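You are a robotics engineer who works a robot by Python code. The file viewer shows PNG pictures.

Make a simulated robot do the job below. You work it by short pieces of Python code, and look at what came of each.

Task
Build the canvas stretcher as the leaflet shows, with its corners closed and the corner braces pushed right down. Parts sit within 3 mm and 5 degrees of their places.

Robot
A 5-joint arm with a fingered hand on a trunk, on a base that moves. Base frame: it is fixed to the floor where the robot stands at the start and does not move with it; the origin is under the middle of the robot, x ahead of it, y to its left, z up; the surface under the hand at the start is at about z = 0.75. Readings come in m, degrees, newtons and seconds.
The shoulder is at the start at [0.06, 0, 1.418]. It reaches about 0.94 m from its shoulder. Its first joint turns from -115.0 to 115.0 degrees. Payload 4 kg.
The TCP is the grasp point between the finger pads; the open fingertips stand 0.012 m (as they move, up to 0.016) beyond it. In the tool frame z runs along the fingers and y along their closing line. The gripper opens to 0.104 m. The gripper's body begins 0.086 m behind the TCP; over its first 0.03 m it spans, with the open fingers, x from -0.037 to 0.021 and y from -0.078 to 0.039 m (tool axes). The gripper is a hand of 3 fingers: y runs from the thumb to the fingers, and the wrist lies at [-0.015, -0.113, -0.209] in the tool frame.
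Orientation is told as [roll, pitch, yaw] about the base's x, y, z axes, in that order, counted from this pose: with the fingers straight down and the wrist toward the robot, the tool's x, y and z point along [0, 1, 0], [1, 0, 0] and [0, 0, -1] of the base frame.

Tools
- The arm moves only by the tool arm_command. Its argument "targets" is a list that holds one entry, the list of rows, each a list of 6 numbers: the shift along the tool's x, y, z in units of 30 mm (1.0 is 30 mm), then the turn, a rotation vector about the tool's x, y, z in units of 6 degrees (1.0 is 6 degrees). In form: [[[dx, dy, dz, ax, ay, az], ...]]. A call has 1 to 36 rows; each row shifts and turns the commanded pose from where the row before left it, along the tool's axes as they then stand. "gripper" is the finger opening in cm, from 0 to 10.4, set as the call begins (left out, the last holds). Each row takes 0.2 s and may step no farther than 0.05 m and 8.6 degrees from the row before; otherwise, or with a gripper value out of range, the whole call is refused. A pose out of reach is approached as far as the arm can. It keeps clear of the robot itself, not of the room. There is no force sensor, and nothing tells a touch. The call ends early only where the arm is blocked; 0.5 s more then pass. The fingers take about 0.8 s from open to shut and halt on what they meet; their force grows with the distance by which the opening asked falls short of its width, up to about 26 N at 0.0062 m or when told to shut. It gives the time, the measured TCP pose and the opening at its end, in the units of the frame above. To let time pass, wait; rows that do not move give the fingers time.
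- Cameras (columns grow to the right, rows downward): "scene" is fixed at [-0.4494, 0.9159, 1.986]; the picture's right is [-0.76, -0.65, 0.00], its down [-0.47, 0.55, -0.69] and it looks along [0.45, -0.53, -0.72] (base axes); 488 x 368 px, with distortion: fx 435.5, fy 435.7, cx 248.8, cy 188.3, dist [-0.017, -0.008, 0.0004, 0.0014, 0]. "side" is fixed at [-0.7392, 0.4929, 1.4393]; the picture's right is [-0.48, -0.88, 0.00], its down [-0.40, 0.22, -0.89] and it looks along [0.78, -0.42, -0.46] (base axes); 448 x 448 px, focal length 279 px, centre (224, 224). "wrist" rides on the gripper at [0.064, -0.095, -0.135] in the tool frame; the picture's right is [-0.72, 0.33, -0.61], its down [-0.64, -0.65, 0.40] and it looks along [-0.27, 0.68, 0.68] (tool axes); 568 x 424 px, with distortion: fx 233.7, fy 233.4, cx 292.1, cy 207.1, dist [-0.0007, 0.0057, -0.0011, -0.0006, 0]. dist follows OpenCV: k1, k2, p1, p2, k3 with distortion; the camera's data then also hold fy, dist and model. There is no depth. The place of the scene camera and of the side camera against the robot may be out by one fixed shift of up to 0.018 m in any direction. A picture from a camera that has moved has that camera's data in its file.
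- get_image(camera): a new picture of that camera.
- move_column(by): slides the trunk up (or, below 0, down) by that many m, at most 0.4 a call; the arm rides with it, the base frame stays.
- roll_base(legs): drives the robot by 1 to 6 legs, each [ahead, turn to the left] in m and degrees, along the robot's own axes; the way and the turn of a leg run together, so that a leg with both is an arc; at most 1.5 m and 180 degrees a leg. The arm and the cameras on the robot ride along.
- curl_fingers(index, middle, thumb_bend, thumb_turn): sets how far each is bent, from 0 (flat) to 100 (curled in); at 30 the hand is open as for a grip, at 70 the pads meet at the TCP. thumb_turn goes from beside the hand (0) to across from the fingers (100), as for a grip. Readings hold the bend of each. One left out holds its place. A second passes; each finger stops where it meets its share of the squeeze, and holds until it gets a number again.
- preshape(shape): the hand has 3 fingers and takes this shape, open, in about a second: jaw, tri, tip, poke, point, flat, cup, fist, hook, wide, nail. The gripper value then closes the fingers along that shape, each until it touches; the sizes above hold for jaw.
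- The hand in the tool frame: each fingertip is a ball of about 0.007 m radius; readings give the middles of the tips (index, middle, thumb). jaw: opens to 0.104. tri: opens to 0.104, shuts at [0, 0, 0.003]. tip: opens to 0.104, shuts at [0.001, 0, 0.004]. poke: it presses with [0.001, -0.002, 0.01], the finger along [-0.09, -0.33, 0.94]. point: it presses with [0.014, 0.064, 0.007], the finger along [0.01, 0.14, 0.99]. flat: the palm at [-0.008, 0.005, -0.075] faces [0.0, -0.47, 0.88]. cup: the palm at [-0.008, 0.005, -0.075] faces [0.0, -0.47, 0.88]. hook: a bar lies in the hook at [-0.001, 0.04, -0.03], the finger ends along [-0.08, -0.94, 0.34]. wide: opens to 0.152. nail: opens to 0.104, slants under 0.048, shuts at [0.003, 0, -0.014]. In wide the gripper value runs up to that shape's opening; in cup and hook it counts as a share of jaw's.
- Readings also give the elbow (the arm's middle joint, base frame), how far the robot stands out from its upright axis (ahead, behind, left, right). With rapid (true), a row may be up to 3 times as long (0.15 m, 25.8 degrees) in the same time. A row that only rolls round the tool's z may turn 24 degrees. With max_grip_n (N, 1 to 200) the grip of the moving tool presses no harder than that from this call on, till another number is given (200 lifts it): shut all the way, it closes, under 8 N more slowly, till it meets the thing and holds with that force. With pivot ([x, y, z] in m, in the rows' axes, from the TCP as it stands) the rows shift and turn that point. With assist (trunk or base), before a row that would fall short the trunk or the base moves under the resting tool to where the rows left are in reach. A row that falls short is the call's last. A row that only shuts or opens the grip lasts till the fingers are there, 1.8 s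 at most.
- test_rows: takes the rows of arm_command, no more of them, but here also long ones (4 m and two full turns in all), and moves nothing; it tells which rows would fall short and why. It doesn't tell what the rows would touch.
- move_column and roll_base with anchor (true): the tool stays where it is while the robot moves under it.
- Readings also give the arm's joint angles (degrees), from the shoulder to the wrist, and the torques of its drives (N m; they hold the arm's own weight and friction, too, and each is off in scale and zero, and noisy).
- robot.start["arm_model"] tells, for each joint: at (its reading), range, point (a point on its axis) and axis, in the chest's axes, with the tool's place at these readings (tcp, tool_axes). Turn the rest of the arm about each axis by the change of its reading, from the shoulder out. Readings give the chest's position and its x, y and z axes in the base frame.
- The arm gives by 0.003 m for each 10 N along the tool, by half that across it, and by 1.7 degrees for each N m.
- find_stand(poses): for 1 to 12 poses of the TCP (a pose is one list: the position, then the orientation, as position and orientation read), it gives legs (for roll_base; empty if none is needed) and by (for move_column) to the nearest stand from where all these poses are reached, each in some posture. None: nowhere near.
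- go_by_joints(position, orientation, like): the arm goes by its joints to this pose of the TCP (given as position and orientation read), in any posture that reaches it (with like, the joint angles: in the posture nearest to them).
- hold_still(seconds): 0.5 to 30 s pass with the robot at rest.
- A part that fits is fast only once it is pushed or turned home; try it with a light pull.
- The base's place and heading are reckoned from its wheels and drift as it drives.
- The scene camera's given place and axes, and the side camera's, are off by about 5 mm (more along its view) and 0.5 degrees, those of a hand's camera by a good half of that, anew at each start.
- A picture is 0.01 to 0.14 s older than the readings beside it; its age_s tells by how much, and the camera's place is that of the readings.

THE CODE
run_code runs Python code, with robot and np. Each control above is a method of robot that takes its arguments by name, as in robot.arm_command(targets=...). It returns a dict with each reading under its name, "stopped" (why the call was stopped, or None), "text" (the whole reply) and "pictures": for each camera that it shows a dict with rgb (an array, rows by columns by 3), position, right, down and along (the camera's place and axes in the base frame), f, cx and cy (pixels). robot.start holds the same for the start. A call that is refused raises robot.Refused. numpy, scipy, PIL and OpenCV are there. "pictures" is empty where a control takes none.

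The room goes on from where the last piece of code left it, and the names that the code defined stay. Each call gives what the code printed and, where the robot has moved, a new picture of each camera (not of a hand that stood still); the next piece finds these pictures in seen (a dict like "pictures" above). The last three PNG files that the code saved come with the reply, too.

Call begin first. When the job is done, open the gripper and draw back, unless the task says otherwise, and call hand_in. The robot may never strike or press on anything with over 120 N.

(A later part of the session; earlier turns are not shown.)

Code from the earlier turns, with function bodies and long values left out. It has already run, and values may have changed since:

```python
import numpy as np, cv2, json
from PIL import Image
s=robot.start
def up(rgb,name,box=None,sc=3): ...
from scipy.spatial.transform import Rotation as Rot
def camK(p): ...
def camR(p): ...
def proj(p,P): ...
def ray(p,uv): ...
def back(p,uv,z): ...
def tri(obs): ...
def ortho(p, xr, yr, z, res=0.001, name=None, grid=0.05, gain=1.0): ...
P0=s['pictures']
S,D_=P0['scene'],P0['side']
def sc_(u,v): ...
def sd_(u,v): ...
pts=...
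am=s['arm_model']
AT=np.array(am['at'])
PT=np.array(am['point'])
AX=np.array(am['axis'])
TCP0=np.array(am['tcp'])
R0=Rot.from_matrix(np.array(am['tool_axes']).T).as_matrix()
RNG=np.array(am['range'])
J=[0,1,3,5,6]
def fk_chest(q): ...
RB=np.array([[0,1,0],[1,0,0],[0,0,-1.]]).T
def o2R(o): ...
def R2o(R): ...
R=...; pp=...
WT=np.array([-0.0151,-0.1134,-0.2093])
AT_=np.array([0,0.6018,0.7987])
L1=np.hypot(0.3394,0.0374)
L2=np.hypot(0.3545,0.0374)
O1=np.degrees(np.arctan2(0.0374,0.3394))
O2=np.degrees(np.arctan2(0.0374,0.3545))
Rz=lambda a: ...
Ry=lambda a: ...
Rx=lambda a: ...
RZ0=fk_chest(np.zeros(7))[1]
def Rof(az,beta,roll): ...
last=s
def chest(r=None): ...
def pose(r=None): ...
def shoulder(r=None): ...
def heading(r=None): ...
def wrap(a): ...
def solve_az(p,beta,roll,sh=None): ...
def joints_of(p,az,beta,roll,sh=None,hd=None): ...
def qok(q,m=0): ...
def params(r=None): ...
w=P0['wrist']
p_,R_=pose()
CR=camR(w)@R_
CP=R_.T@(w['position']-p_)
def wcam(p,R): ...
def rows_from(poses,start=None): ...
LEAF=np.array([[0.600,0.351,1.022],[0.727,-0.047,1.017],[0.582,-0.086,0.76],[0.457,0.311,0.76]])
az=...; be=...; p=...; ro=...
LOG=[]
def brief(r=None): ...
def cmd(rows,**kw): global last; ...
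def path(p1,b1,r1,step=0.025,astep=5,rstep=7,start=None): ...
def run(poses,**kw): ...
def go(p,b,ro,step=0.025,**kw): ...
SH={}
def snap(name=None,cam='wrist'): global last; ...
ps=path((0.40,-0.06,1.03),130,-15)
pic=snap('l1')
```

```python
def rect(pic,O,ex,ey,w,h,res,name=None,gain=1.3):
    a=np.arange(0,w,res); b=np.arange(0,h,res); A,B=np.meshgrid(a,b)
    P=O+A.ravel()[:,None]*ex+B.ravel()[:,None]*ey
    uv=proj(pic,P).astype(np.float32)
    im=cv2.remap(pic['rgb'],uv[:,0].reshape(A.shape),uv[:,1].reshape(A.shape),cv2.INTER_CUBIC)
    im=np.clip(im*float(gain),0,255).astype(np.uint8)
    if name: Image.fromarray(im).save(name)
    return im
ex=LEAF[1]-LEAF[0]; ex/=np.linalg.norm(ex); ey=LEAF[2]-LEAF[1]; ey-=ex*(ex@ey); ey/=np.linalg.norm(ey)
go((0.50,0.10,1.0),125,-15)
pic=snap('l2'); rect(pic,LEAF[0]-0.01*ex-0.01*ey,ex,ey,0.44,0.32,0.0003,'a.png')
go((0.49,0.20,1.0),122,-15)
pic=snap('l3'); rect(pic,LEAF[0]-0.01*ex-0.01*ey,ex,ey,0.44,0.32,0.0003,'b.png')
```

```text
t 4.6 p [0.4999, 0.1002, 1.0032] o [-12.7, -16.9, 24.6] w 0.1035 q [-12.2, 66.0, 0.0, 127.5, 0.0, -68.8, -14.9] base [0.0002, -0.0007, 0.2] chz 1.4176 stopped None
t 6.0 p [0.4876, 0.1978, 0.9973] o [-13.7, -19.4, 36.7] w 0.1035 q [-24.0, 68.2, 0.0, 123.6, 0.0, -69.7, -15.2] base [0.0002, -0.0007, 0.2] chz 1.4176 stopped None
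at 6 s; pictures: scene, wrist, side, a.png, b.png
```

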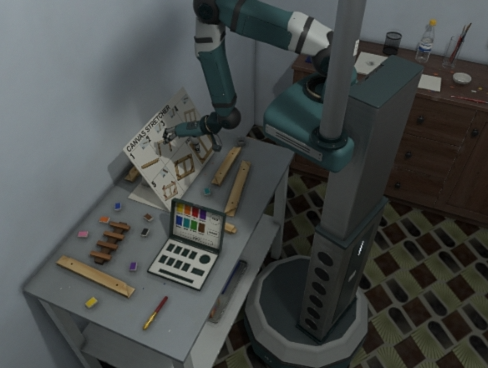

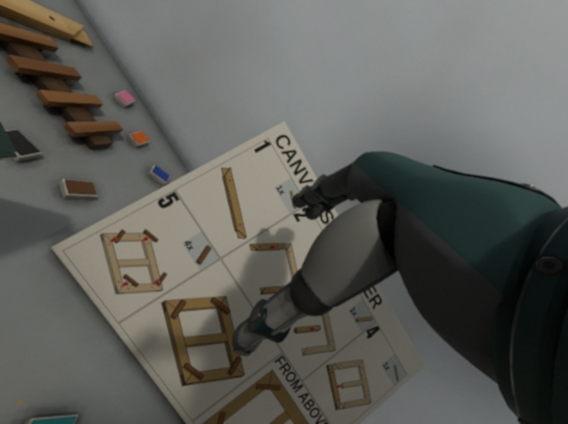

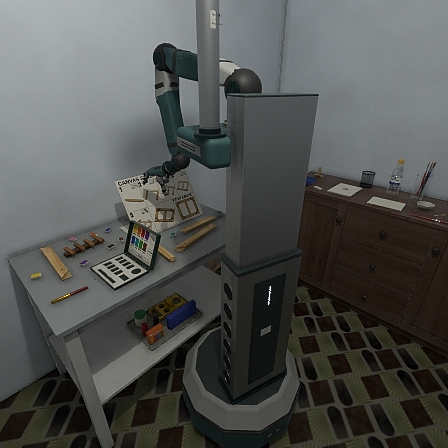

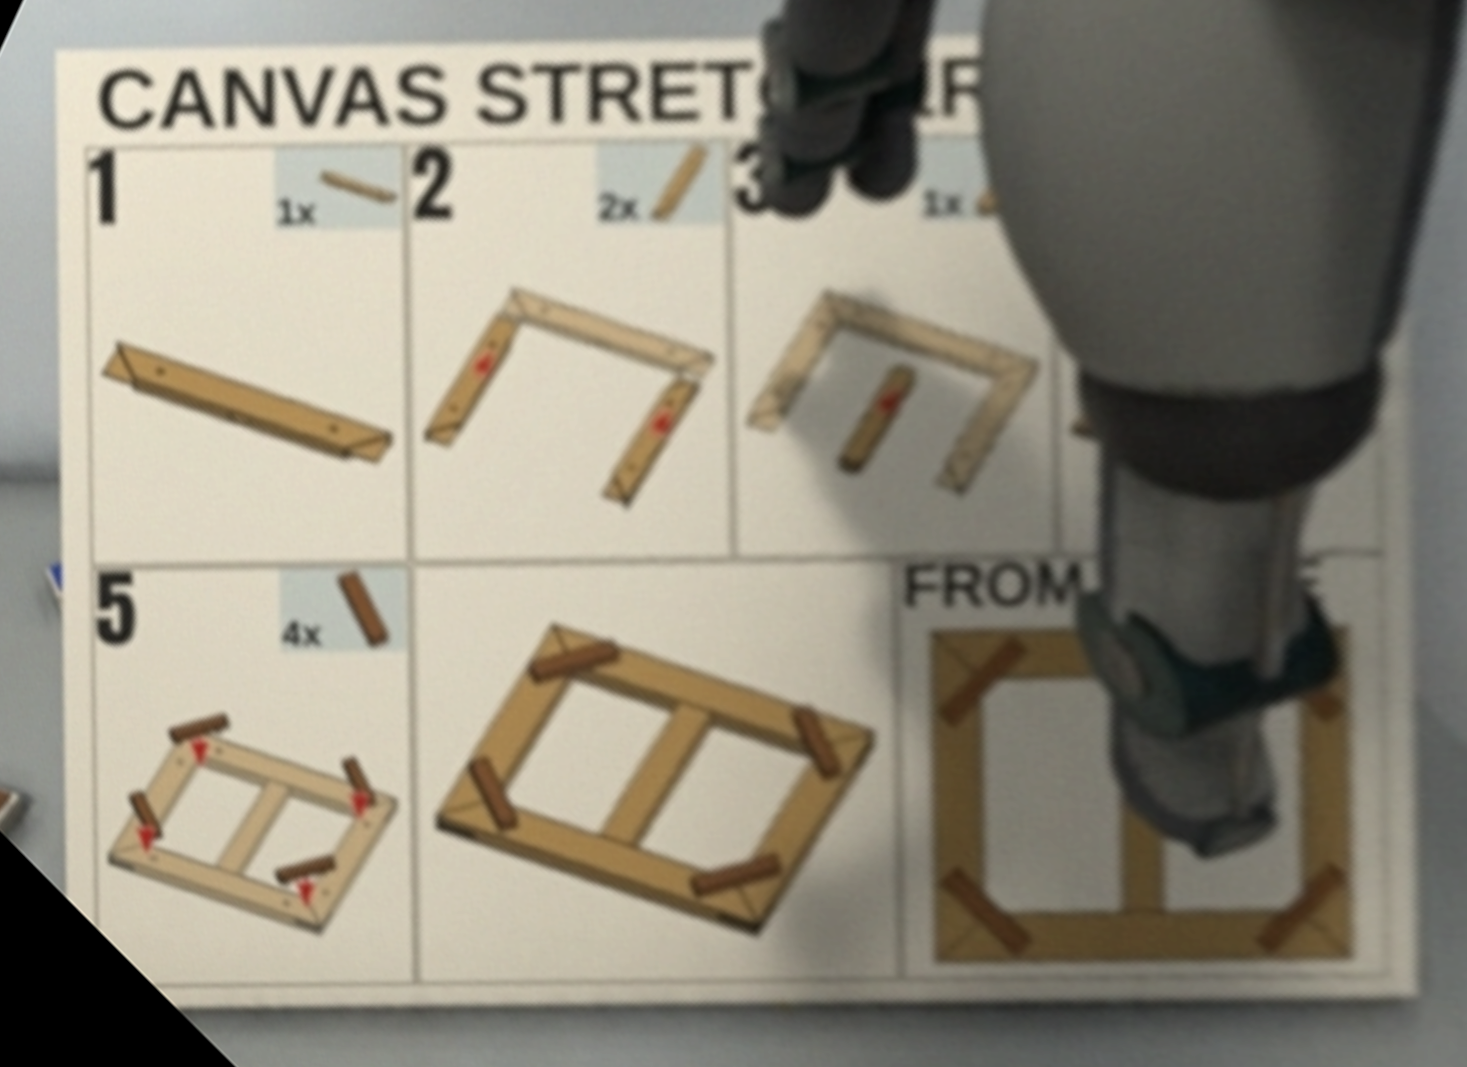

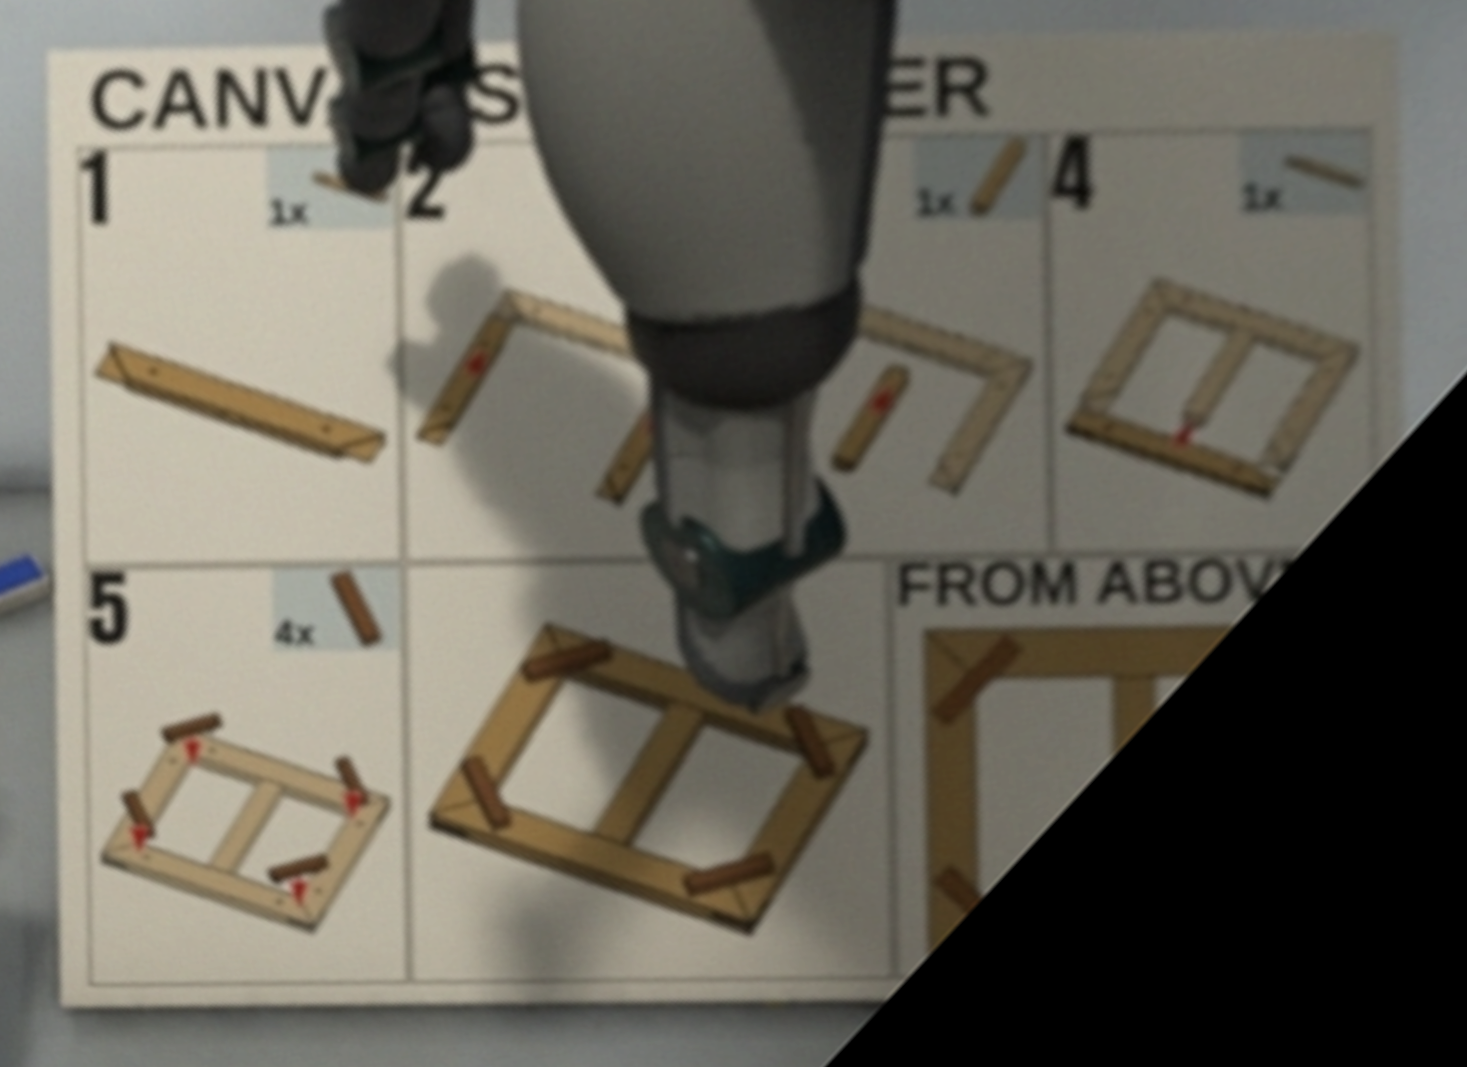

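```python
TA=17.7
RT=Rz(TA)
def T2W(p): return np.array(p,float)@RT.T
def W2T(p): return np.array(p,float)@RT
print(W2T(LEAF)); print(W2T([[0.0213,0.6558,0.757],[0.5819,0.8347,0.76],[0.3962,0.3315,0.905],[0.2176,0.2562,0.9],[0.1454,0.465,0.76],[0.3262,0.5306,0.76],[0.32,-0.28,0.75]]))
HAND=[((0,0.059,0.003),0.016),((0,0.06,-0.03),0.02),((0,0.04,-0.065),0.025),((0,-0.059,0.002),0.01),((0,-0.055,-0.03),0.015),((0,-0.045,-0.06),0.022),((-0.005,0.005,-0.09),0.035),((-0.008,-0.04,-0.11),0.04),((-0.015,-0.0713,-0.153),0.047),((0.064,-0.095,-0.137),0.03),((-0.015,-0.113,-0.209),0.055)]
def d_rect(P,A,B,C):
    # rectangle with corner B, sides to A and C
    e1=A-B;l1=np.linalg.norm(e1);e1=e1/l1; e2=C-B;e2=e2-e1*(e1@e2);l2=np.linalg.norm(e2);e2=e2/l2
    a=np.clip((P-B)@e1,0,l1); b=np.clip((P-B)@e2,0,l2)
    return np.linalg.norm(P-B-a[:,None]*e1-b[:,None]*e2,axis=1)
LID=np.array([[0.3962,0.3315,0.905],[0.2176,0.2562,0.9],[0.20,0.315,0.76]])
WALL=0.81
def clear(p,R,q=None,sh=None,fingers=True):
    H=HAND if fingers else HAND[5:]
    P=np.array([p+R@np.array(c) for c,_ in H]); rr=np.array([r for _,r in H])
    if q is not None:
        sh=shoulder() if sh is None else sh
        W=p+R@WT; d=W-sh; d[2]=0; d/=np.linalg.norm(d); a=np.radians(q[1]+O1)
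        E=sh+L1*(d*np.sin(a)+np.array([0,0,np.cos(a)]))
        F=np.array([W+(E-W)*t for t in np.linspace(0.2,1,5)]); P=np.r_[P,F]; rr=np.r_[rr,[0.05,0.055,0.06,0.065,0.07]]
    return {'leaf':(d_rect(P,*LEAF[:3])-rr).min(),'lid':(d_rect(P,*LID)-rr-0.008).min(),'wall':(WALL-W2T(P)[:,0]-rr).min()}
def chk(poses,lim=0.015,show=False):
    m={}
    for p,R in poses:
        a=R@AT_; W=p+R@WT-shoulder(); az=np.degrees(np.arctan2(W[1],W[0])); b=np.degrees(np.arctan2(a[0]*np.cos(np.radians(az))+a[1]*np.sin(np.radians(az)),a[2]))%360
        ro=Rot.from_matrix((Rz(az)@Ry(b)).T@R@RZ0.T).as_rotvec()[2]*180/np.pi
        for k,v in clear(p,R,joints_of(p,az,b,ro)).items(): m[k]=min(m.get(k,9),round(float(v),3))
    if show: print('clear',m)
    if min(m.values())<lim: raise ValueError('too close %s'%m)
def go(p,b,ro,step=0.025,lim=0.015,**kw):
    ps=path(p,b,ro,step); chk(ps,lim); r=run(ps,**kw); brief(); return r
def orthoT(p,xr,yr,z,res=0.0005,name=None,grid=0.05,gain=1.4,mask=None):
    q=dict(p); q['position']=W2T(p['position'])
    for k in('right','down','along'): q[k]=W2T(p[k])
    return ortho(q,xr,yr,z,res,name,grid,gain)
go((0.40,0.05,1.02),150,-10)
go((0.40,-0.08,0.98),175,0)
pic=snap('s1'); orthoT(pic,(0.18,0.75),(-0.42,0.3),0.77,0.0005,'a.png')
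go((0.33,0.08,0.98),180,0)
pic=snap('s2'); orthoT(pic,(0.18,0.75),(-0.42,0.3),0.77,0.0005,'b.png')
```

```text
[[ 0.6783  0.152   1.022 ]
 [ 0.6783 -0.2658  1.017 ]
 [ 0.5283 -0.2589  0.76  ]
 [ 0.5299  0.1573  0.76  ]]
[[ 0.2197  0.6183  0.757 ]
 [ 0.8081  0.6183  0.76  ]
 [ 0.4782  0.1953  0.905 ]
 [ 0.2852  0.1779  0.9   ]
 [ 0.2799  0.3988  0.76  ]
 [ 0.4721  0.4063  0.76  ]
 [ 0.2197 -0.364   0.75  ]]
t 8.4 p [0.4038, 0.0518, 1.019] o [-4.8, 7.0, 15.0] w 0.1035 q [-7.2, 52.2, 0.0, 138.8, 0.0, -41.3, -9.8] base [0.0002, -0.0007, 0.2] chz 1.4179 stopped None
t 11.3 p [0.3974, -0.0806, 0.9808] o [-0.1, 32.4, -15.8] w 0.1035 q [15.9, 57.2, 0.0, 119.5, 0.0, -1.4, -0.2] base [0.0002, -0.0007, 0.2] chz 1.4179 stopped None
t 13.2 p [0.3302, 0.082, 0.9795] o [0.0, 37.0, 13.5] w 0.1035 q [-13.7, 57.3, 0.0, 126.8, 0.0, -4.1, 0.2] base [0.0002, -0.0007, 0.2] chz 1.4179 stopped None
at 13 s; pictures: scene, wrist, side, a.png, b.png
```

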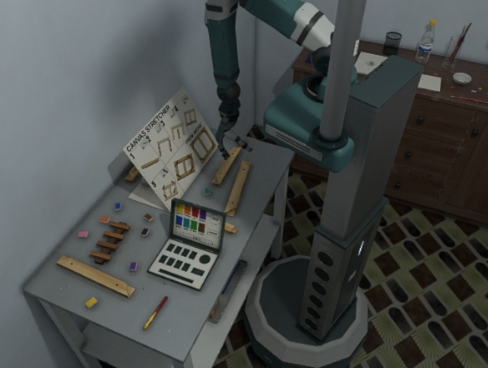

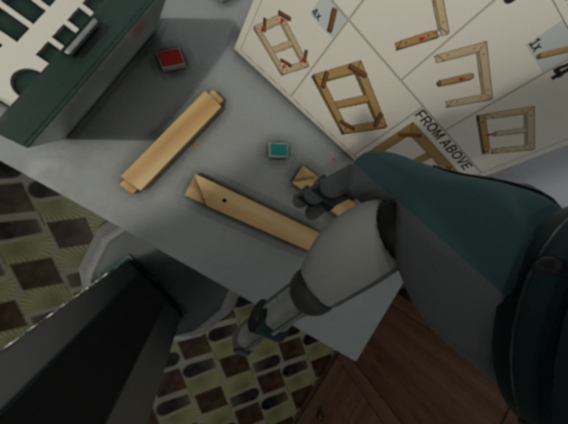

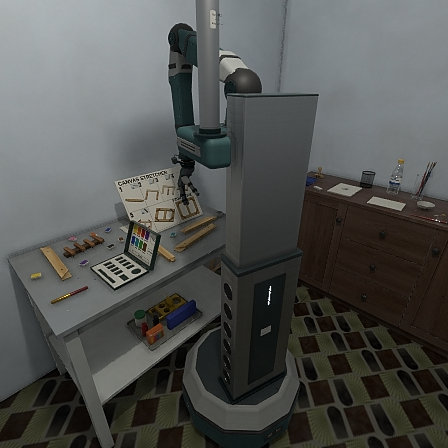

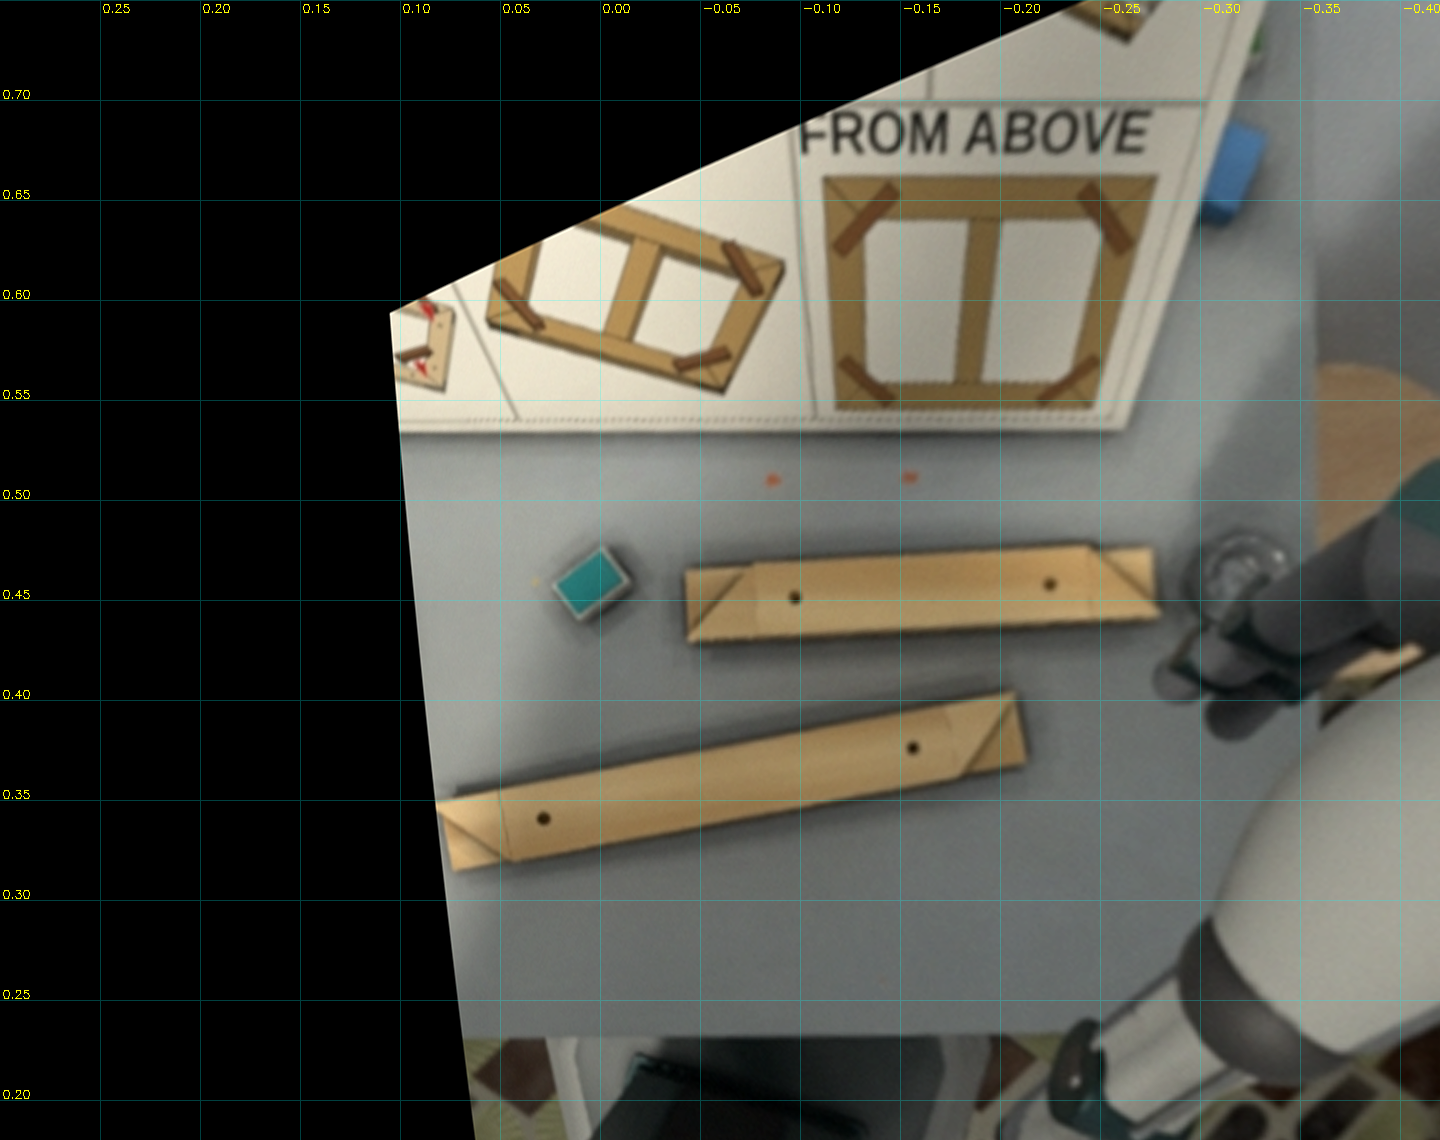

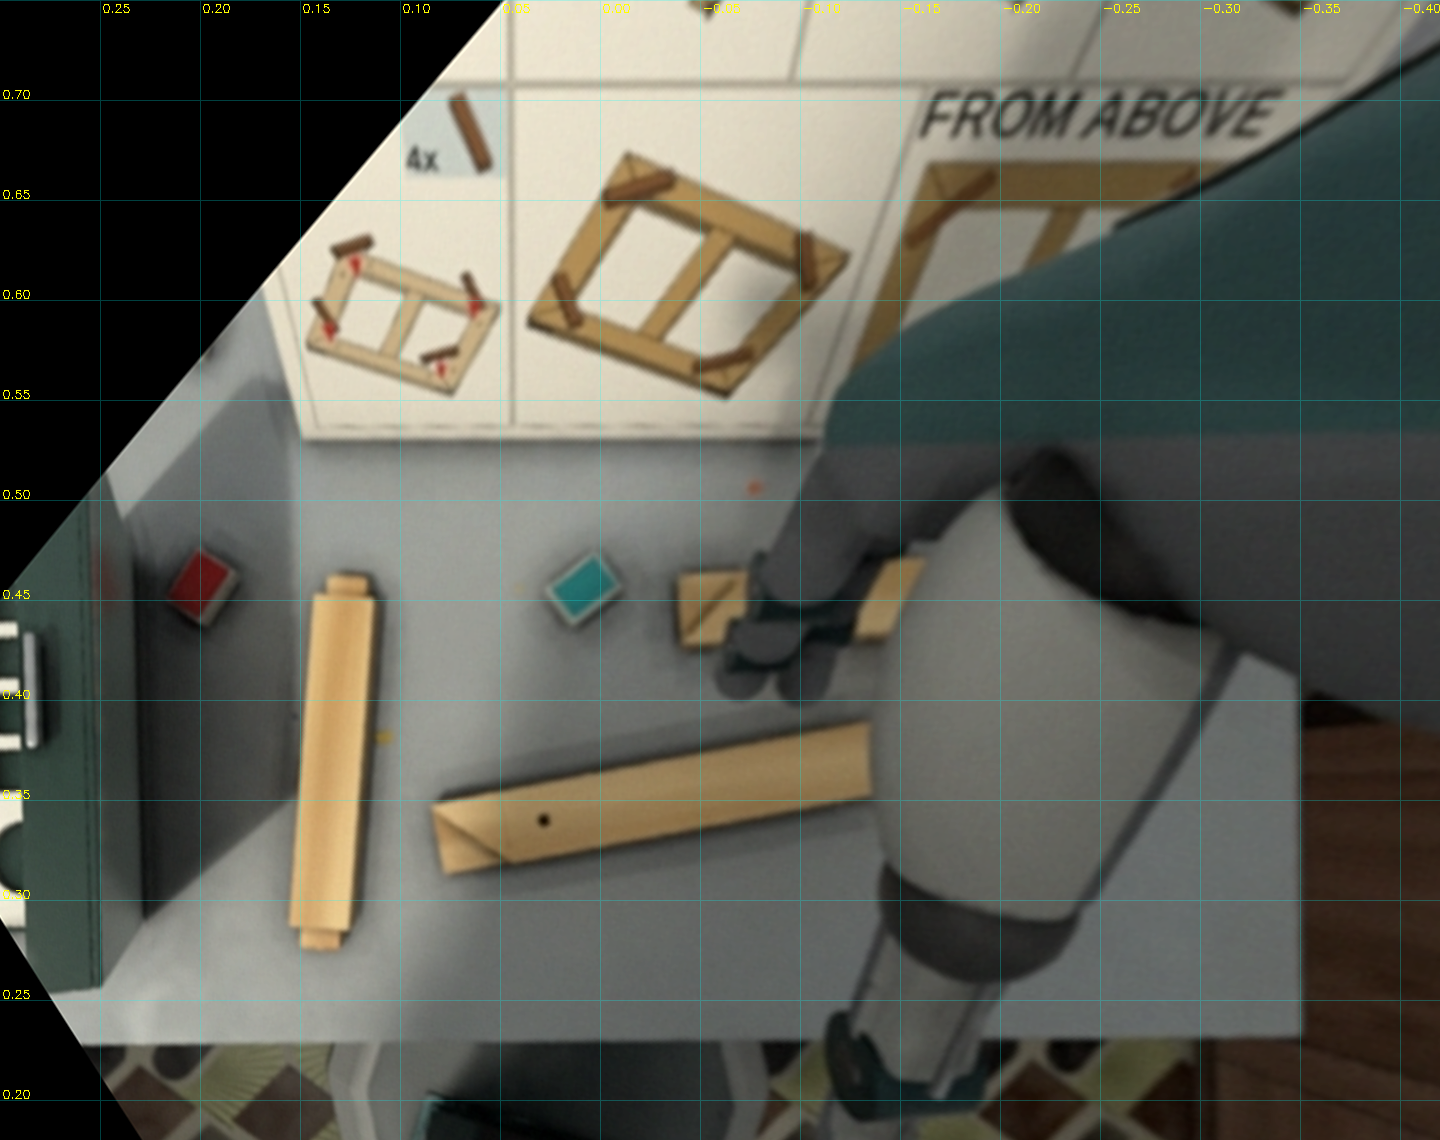

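```python
print(SH['s2']['rd']['position'],SH['s2']['rd']['orientation'])
r=cmd([[0]*6]*3); brief()
go((0.33,0.30,1.04),180,0); pic=snap('s3'); brief(); orthoT(pic,(0.18,0.85),(0.0,0.7),0.77,0.0005,'a.png')
r=cmd([[0]*6]*3); brief()
go((0.44,0.46,1.02),180,0); pic=snap('s4'); brief(); orthoT(pic,(0.18,0.85),(0.0,0.7),0.77,0.0005,'b.png')
r=cmd([[0]*6]*3); brief()
```

```text
[0.3302, 0.082, 0.9795] [0.0, 37.0, 13.5]
t 13.9 p [0.3287, 0.0818, 0.9777] o [0.0, 37.0, 13.5] w 0.1035 q [-13.6, 57.3, 0.0, 126.9, 0.0, -4.3, 0.1] base [0.0002, -0.0007, 0.2] chz 1.4179 stopped None
t 16.4 p [0.3309, 0.2972, 1.0404] o [0.0, 37.1, 45.7] w 0.1035 q [-45.6, 51.5, 0.0, 109.8, 0.0, 18.9, -0.2] base [0.0002, -0.0007, 0.2] chz 1.4177 stopped None
t 16.4 p [0.3309, 0.2972, 1.0404] o [0.0, 37.1, 45.7] w 0.1035 q [-45.6, 51.5, 0.0, 109.8, 0.0, 18.9, -0.2] base [0.0002, -0.0007, 0.2] chz 1.4177 stopped None
t 17.1 p [0.3312, 0.2971, 1.0405] o [0.0, 37.1, 45.7] w 0.1035 q [-45.6, 51.5, 0.0, 109.8, 0.0, 18.8, -0.1] base [0.0002, -0.0007, 0.2] chz 1.4178 stopped None
t 19.2 p [0.4426, 0.463, 1.0185] o [0.0, 37.0, 48.7] w 0.1038 q [-48.9, 77.2, 0.0, 53.4, 0.0, 49.4, 0.2] base [0.0002, -0.0007, 0.2] chz 1.4178 stopped None
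t 19.2 p [0.4426, 0.463, 1.0185] o [0.0, 37.0, 48.7] w 0.1038 q [-48.9, 77.2, 0.0, 53.4, 0.0, 49.4, 0.2] base [0.0002, -0.0007, 0.2] chz 1.4178 stopped None
t 19.9 p [0.4428, 0.4634, 1.0187] o [0.1, 36.8, 48.6] w 0.1038 q [-48.9, 77.1, 0.0, 53.6, 0.0, 49.2, 0.2] base [0.0002, -0.0007, 0.2] chz 1.4178 stopped None
at 20 s; pictures: scene, wrist, side, a.png, b.png
```

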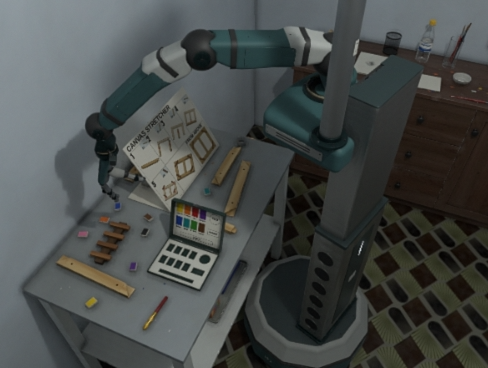

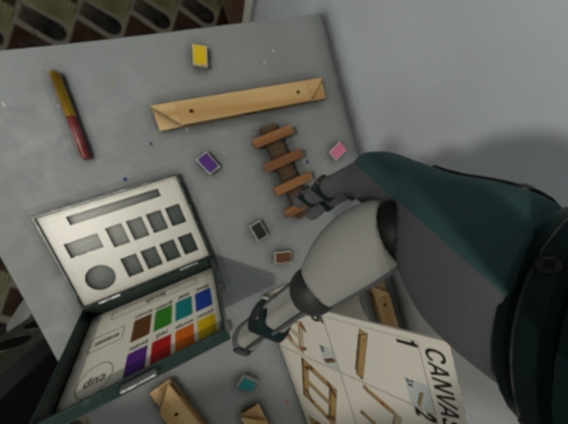

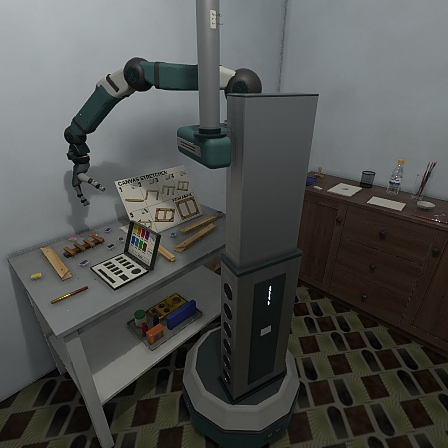

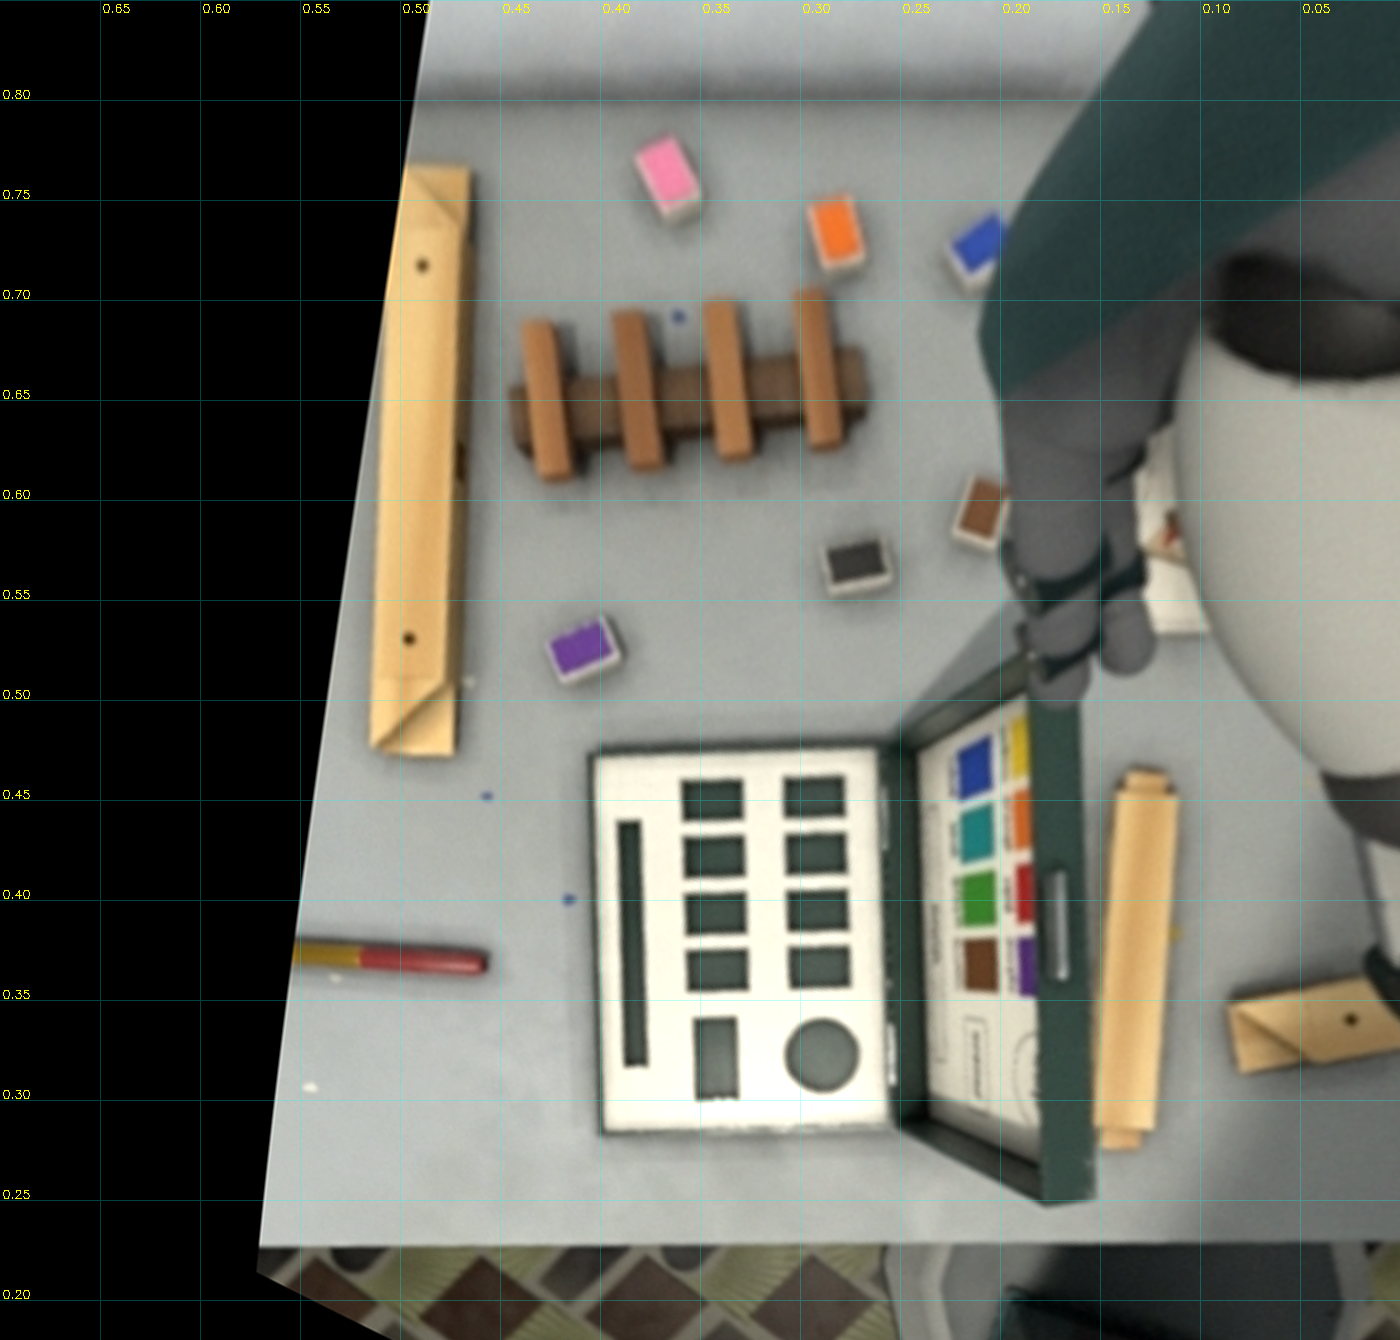

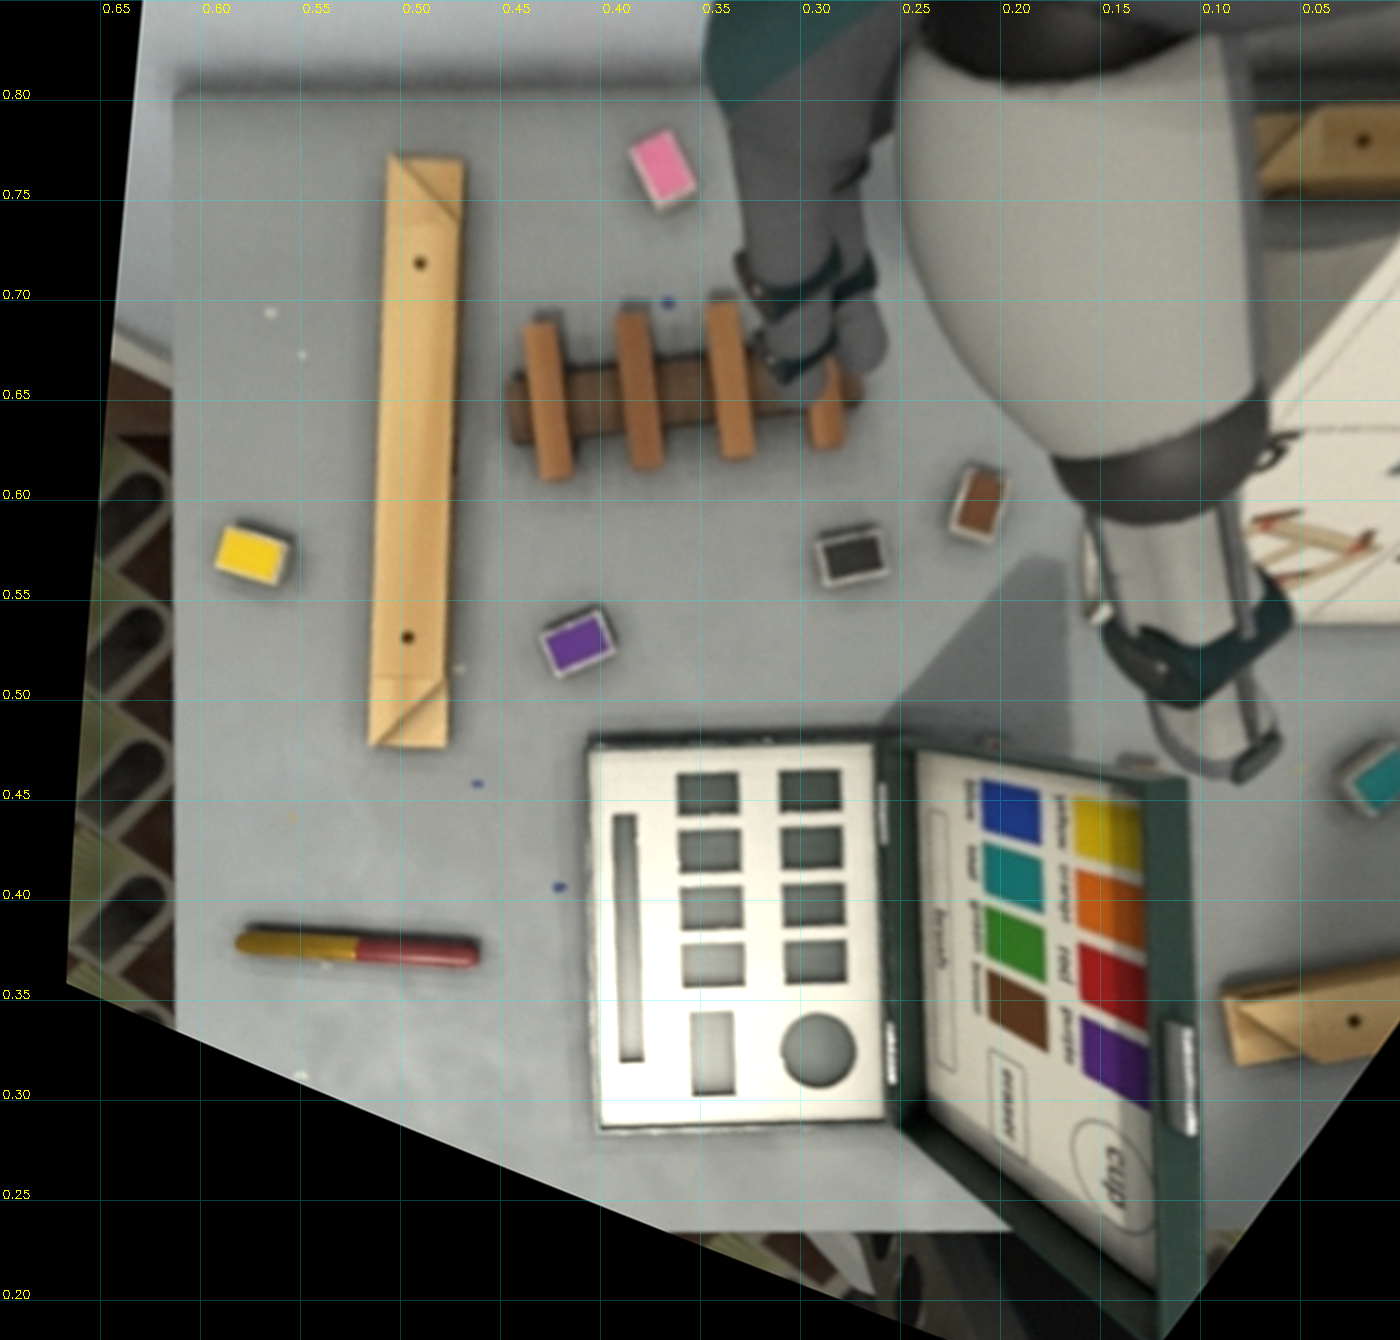

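```python
HM=np.array([(290,198),(320,176),(350,163),(365,150),(435,161),(535,185),(568,203),(568,424),(520,424),(493,378),(428,337),(394,272),(320,316),(285,342),(250,356),(230,352),(233,325),(258,298),(290,278),(303,248),(335,217),(303,220)],np.float32)
def vis(c,P):
    uv=proj(c,P); out=[]
    for u,v in uv:
        out.append(min(u,568-u,v,424-v,-cv2.pointPolygonTest(HM,(float(u),float(v)),True)))
    return np.array(out)
tg=T2W([[0.78,0.09,0.77],[0.78,-0.17,0.77],[0.70,0.09,0.75],[0.70,-0.17,0.75]])
res=[]
for X in (0.66,0.70,0.73):
  for Y in (0.15,0.2,0.25):
    for z in (0.98,1.03,1.08):
      for be in (160,170,180,190):
        for ro in range(-150,151,30):
            p=T2W([X,Y,z]); az=solve_az(p,be,ro); q=joints_of(p,az,be,ro)
            if not qok(q,3): continue
            R=Rof(az,be,ro); cl=clear(p,R,q)
            if min(cl.values())<0.025: continue
            c=wcam(p,R); v=vis(c,tg).min()
            if v>5: res.append((round(W2T(c['position'])[0],3),round(v),X,Y,z,be,ro,W2T(c['position']),cl))
res.sort(key=lambda t:-t[0]); 
for r_ in res[:10]: print(r_)
```

```text
(np.float64(0.748), 7, 0.66, 0.2, 1.08, 190, 120, array([0.7481, 0.1886, 1.2353]), {'leaf': np.float64(0.025922949271226993), 'lid': np.float64(0.19826106063093063), 'wall': np.float64(0.03205781463564475)})
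(np.float64(0.748), 51, 0.66, 0.25, 1.08, 190, 90, array([0.7485, 0.2766, 1.2332]), {'leaf': np.float64(0.03829486208857866), 'lid': np.float64(0.2122377486026309), 'wall': np.float64(0.03171069561452147)})
(np.float64(0.747), 22, 0.66, 0.15, 1.08, 190, 120, array([0.747 , 0.1319, 1.2353]), {'leaf': np.float64(0.029039195582527925), 'lid': np.float64(0.20982564490639521), 'wall': np.float64(0.03318157576839312)})
(np.float64(0.735), 7, 0.7, 0.15, 1.08, 170, 90, array([0.7348, 0.1504, 1.2555]), {'leaf': np.float64(0.0268078097616668), 'lid': np.float64(0.26421761739091315), 'wall': np.float64(0.04527404982676855)})
(np.float64(0.734), 25, 0.7, 0.25, 1.08, 170, 120, array([0.7344, 0.2226, 1.2534]), {'leaf': np.float64(0.03432567111201709), 'lid': np.float64(0.23451358993885174), 'wall': np.float64(0.045724964707802324)})
(np.float64(0.731), 6, 0.66, 0.2, 1.08, 190, 150, array([0.7314, 0.1628, 1.2398]), {'leaf': np.float64(0.04514723480903257), 'lid': np.float64(0.18428355618406972), 'wall': np.float64(0.048782953812732704)})
(np.float64(0.728), 38, 0.66, 0.15, 1.08, 190, 150, array([0.7284, 0.1075, 1.2398]), {'leaf': np.float64(0.04652554422083072), 'lid': np.float64(0.1947382627425725), 'wall': np.float64(0.05178413790386341)})
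(np.float64(0.723), 8, 0.66, 0.25, 1.08, 180, 120, array([0.7226, 0.2344, 1.2469]), {'leaf': np.float64(0.04275164701433917), 'lid': np.float64(0.19880981043871054), 'wall': np.float64(0.05756897934292973)})
(np.float64(0.722), 25, 0.66, 0.25, 1.08, 180, 90, array([0.7223, 0.2667, 1.2469]), {'leaf': np.float64(0.038748564747002195), 'lid': np.float64(0.21703559154673857), 'wall': np.float64(0.057841479856670236)})
(np.float64(0.706), 10, 0.7, 0.25, 1.08, 160, 120, array([0.7059, 0.2119, 1.2547]), {'leaf': np.float64(0.03251792899706467), 'lid': np.float64(0.23707482880674638), 'wall': np.float64(0.07417158367799717)})
at 20 s; pictures: none, as the robot has not moved
```

```python
go(T2W([0.55,0.28,1.10]),180,0)
go(T2W([0.55,0.28,1.10]),180,100)
pic=snap('s5')
go(T2W([0.66,0.19,1.095]),185,105)
pic=snap('s6'); orthoT(pic,(0.45,0.9),(-0.4,0.3),0.768,0.0005,'a.png',gain=1.7); up(pic['rgb'],'b.png',None,2.5)
```

```text
t 21.3 p [0.4363, 0.4343, 1.1016] o [0.1, 37.1, 47.7] w 0.1038 q [-47.6, 62.3, 0.0, 68.9, 0.0, 48.9, -0.1] base [0.0002, -0.0007, 0.2] chz 1.4177 stopped None
t 24.6 p [0.4381, 0.4325, 1.1011] o [0.2, 37.1, -54.1] w 0.1038 q [-45.6, 54.2, 0.0, 86.2, 0.0, 39.5, 99.8] base [0.0002, -0.0007, 0.2] chz 1.4178 stopped None
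t 26.2 p [0.5729, 0.3802, 1.0974] o [-6.2, 35.5, -75.1] w 0.1038 q [-33.9, 67.4, 0.0, 58.9, 0.0, 58.9, 105.3] base [0.0002, -0.0007, 0.2] chz 1.4178 stopped None
at 26 s; pictures: scene, wrist, side, a.png, b.png
```

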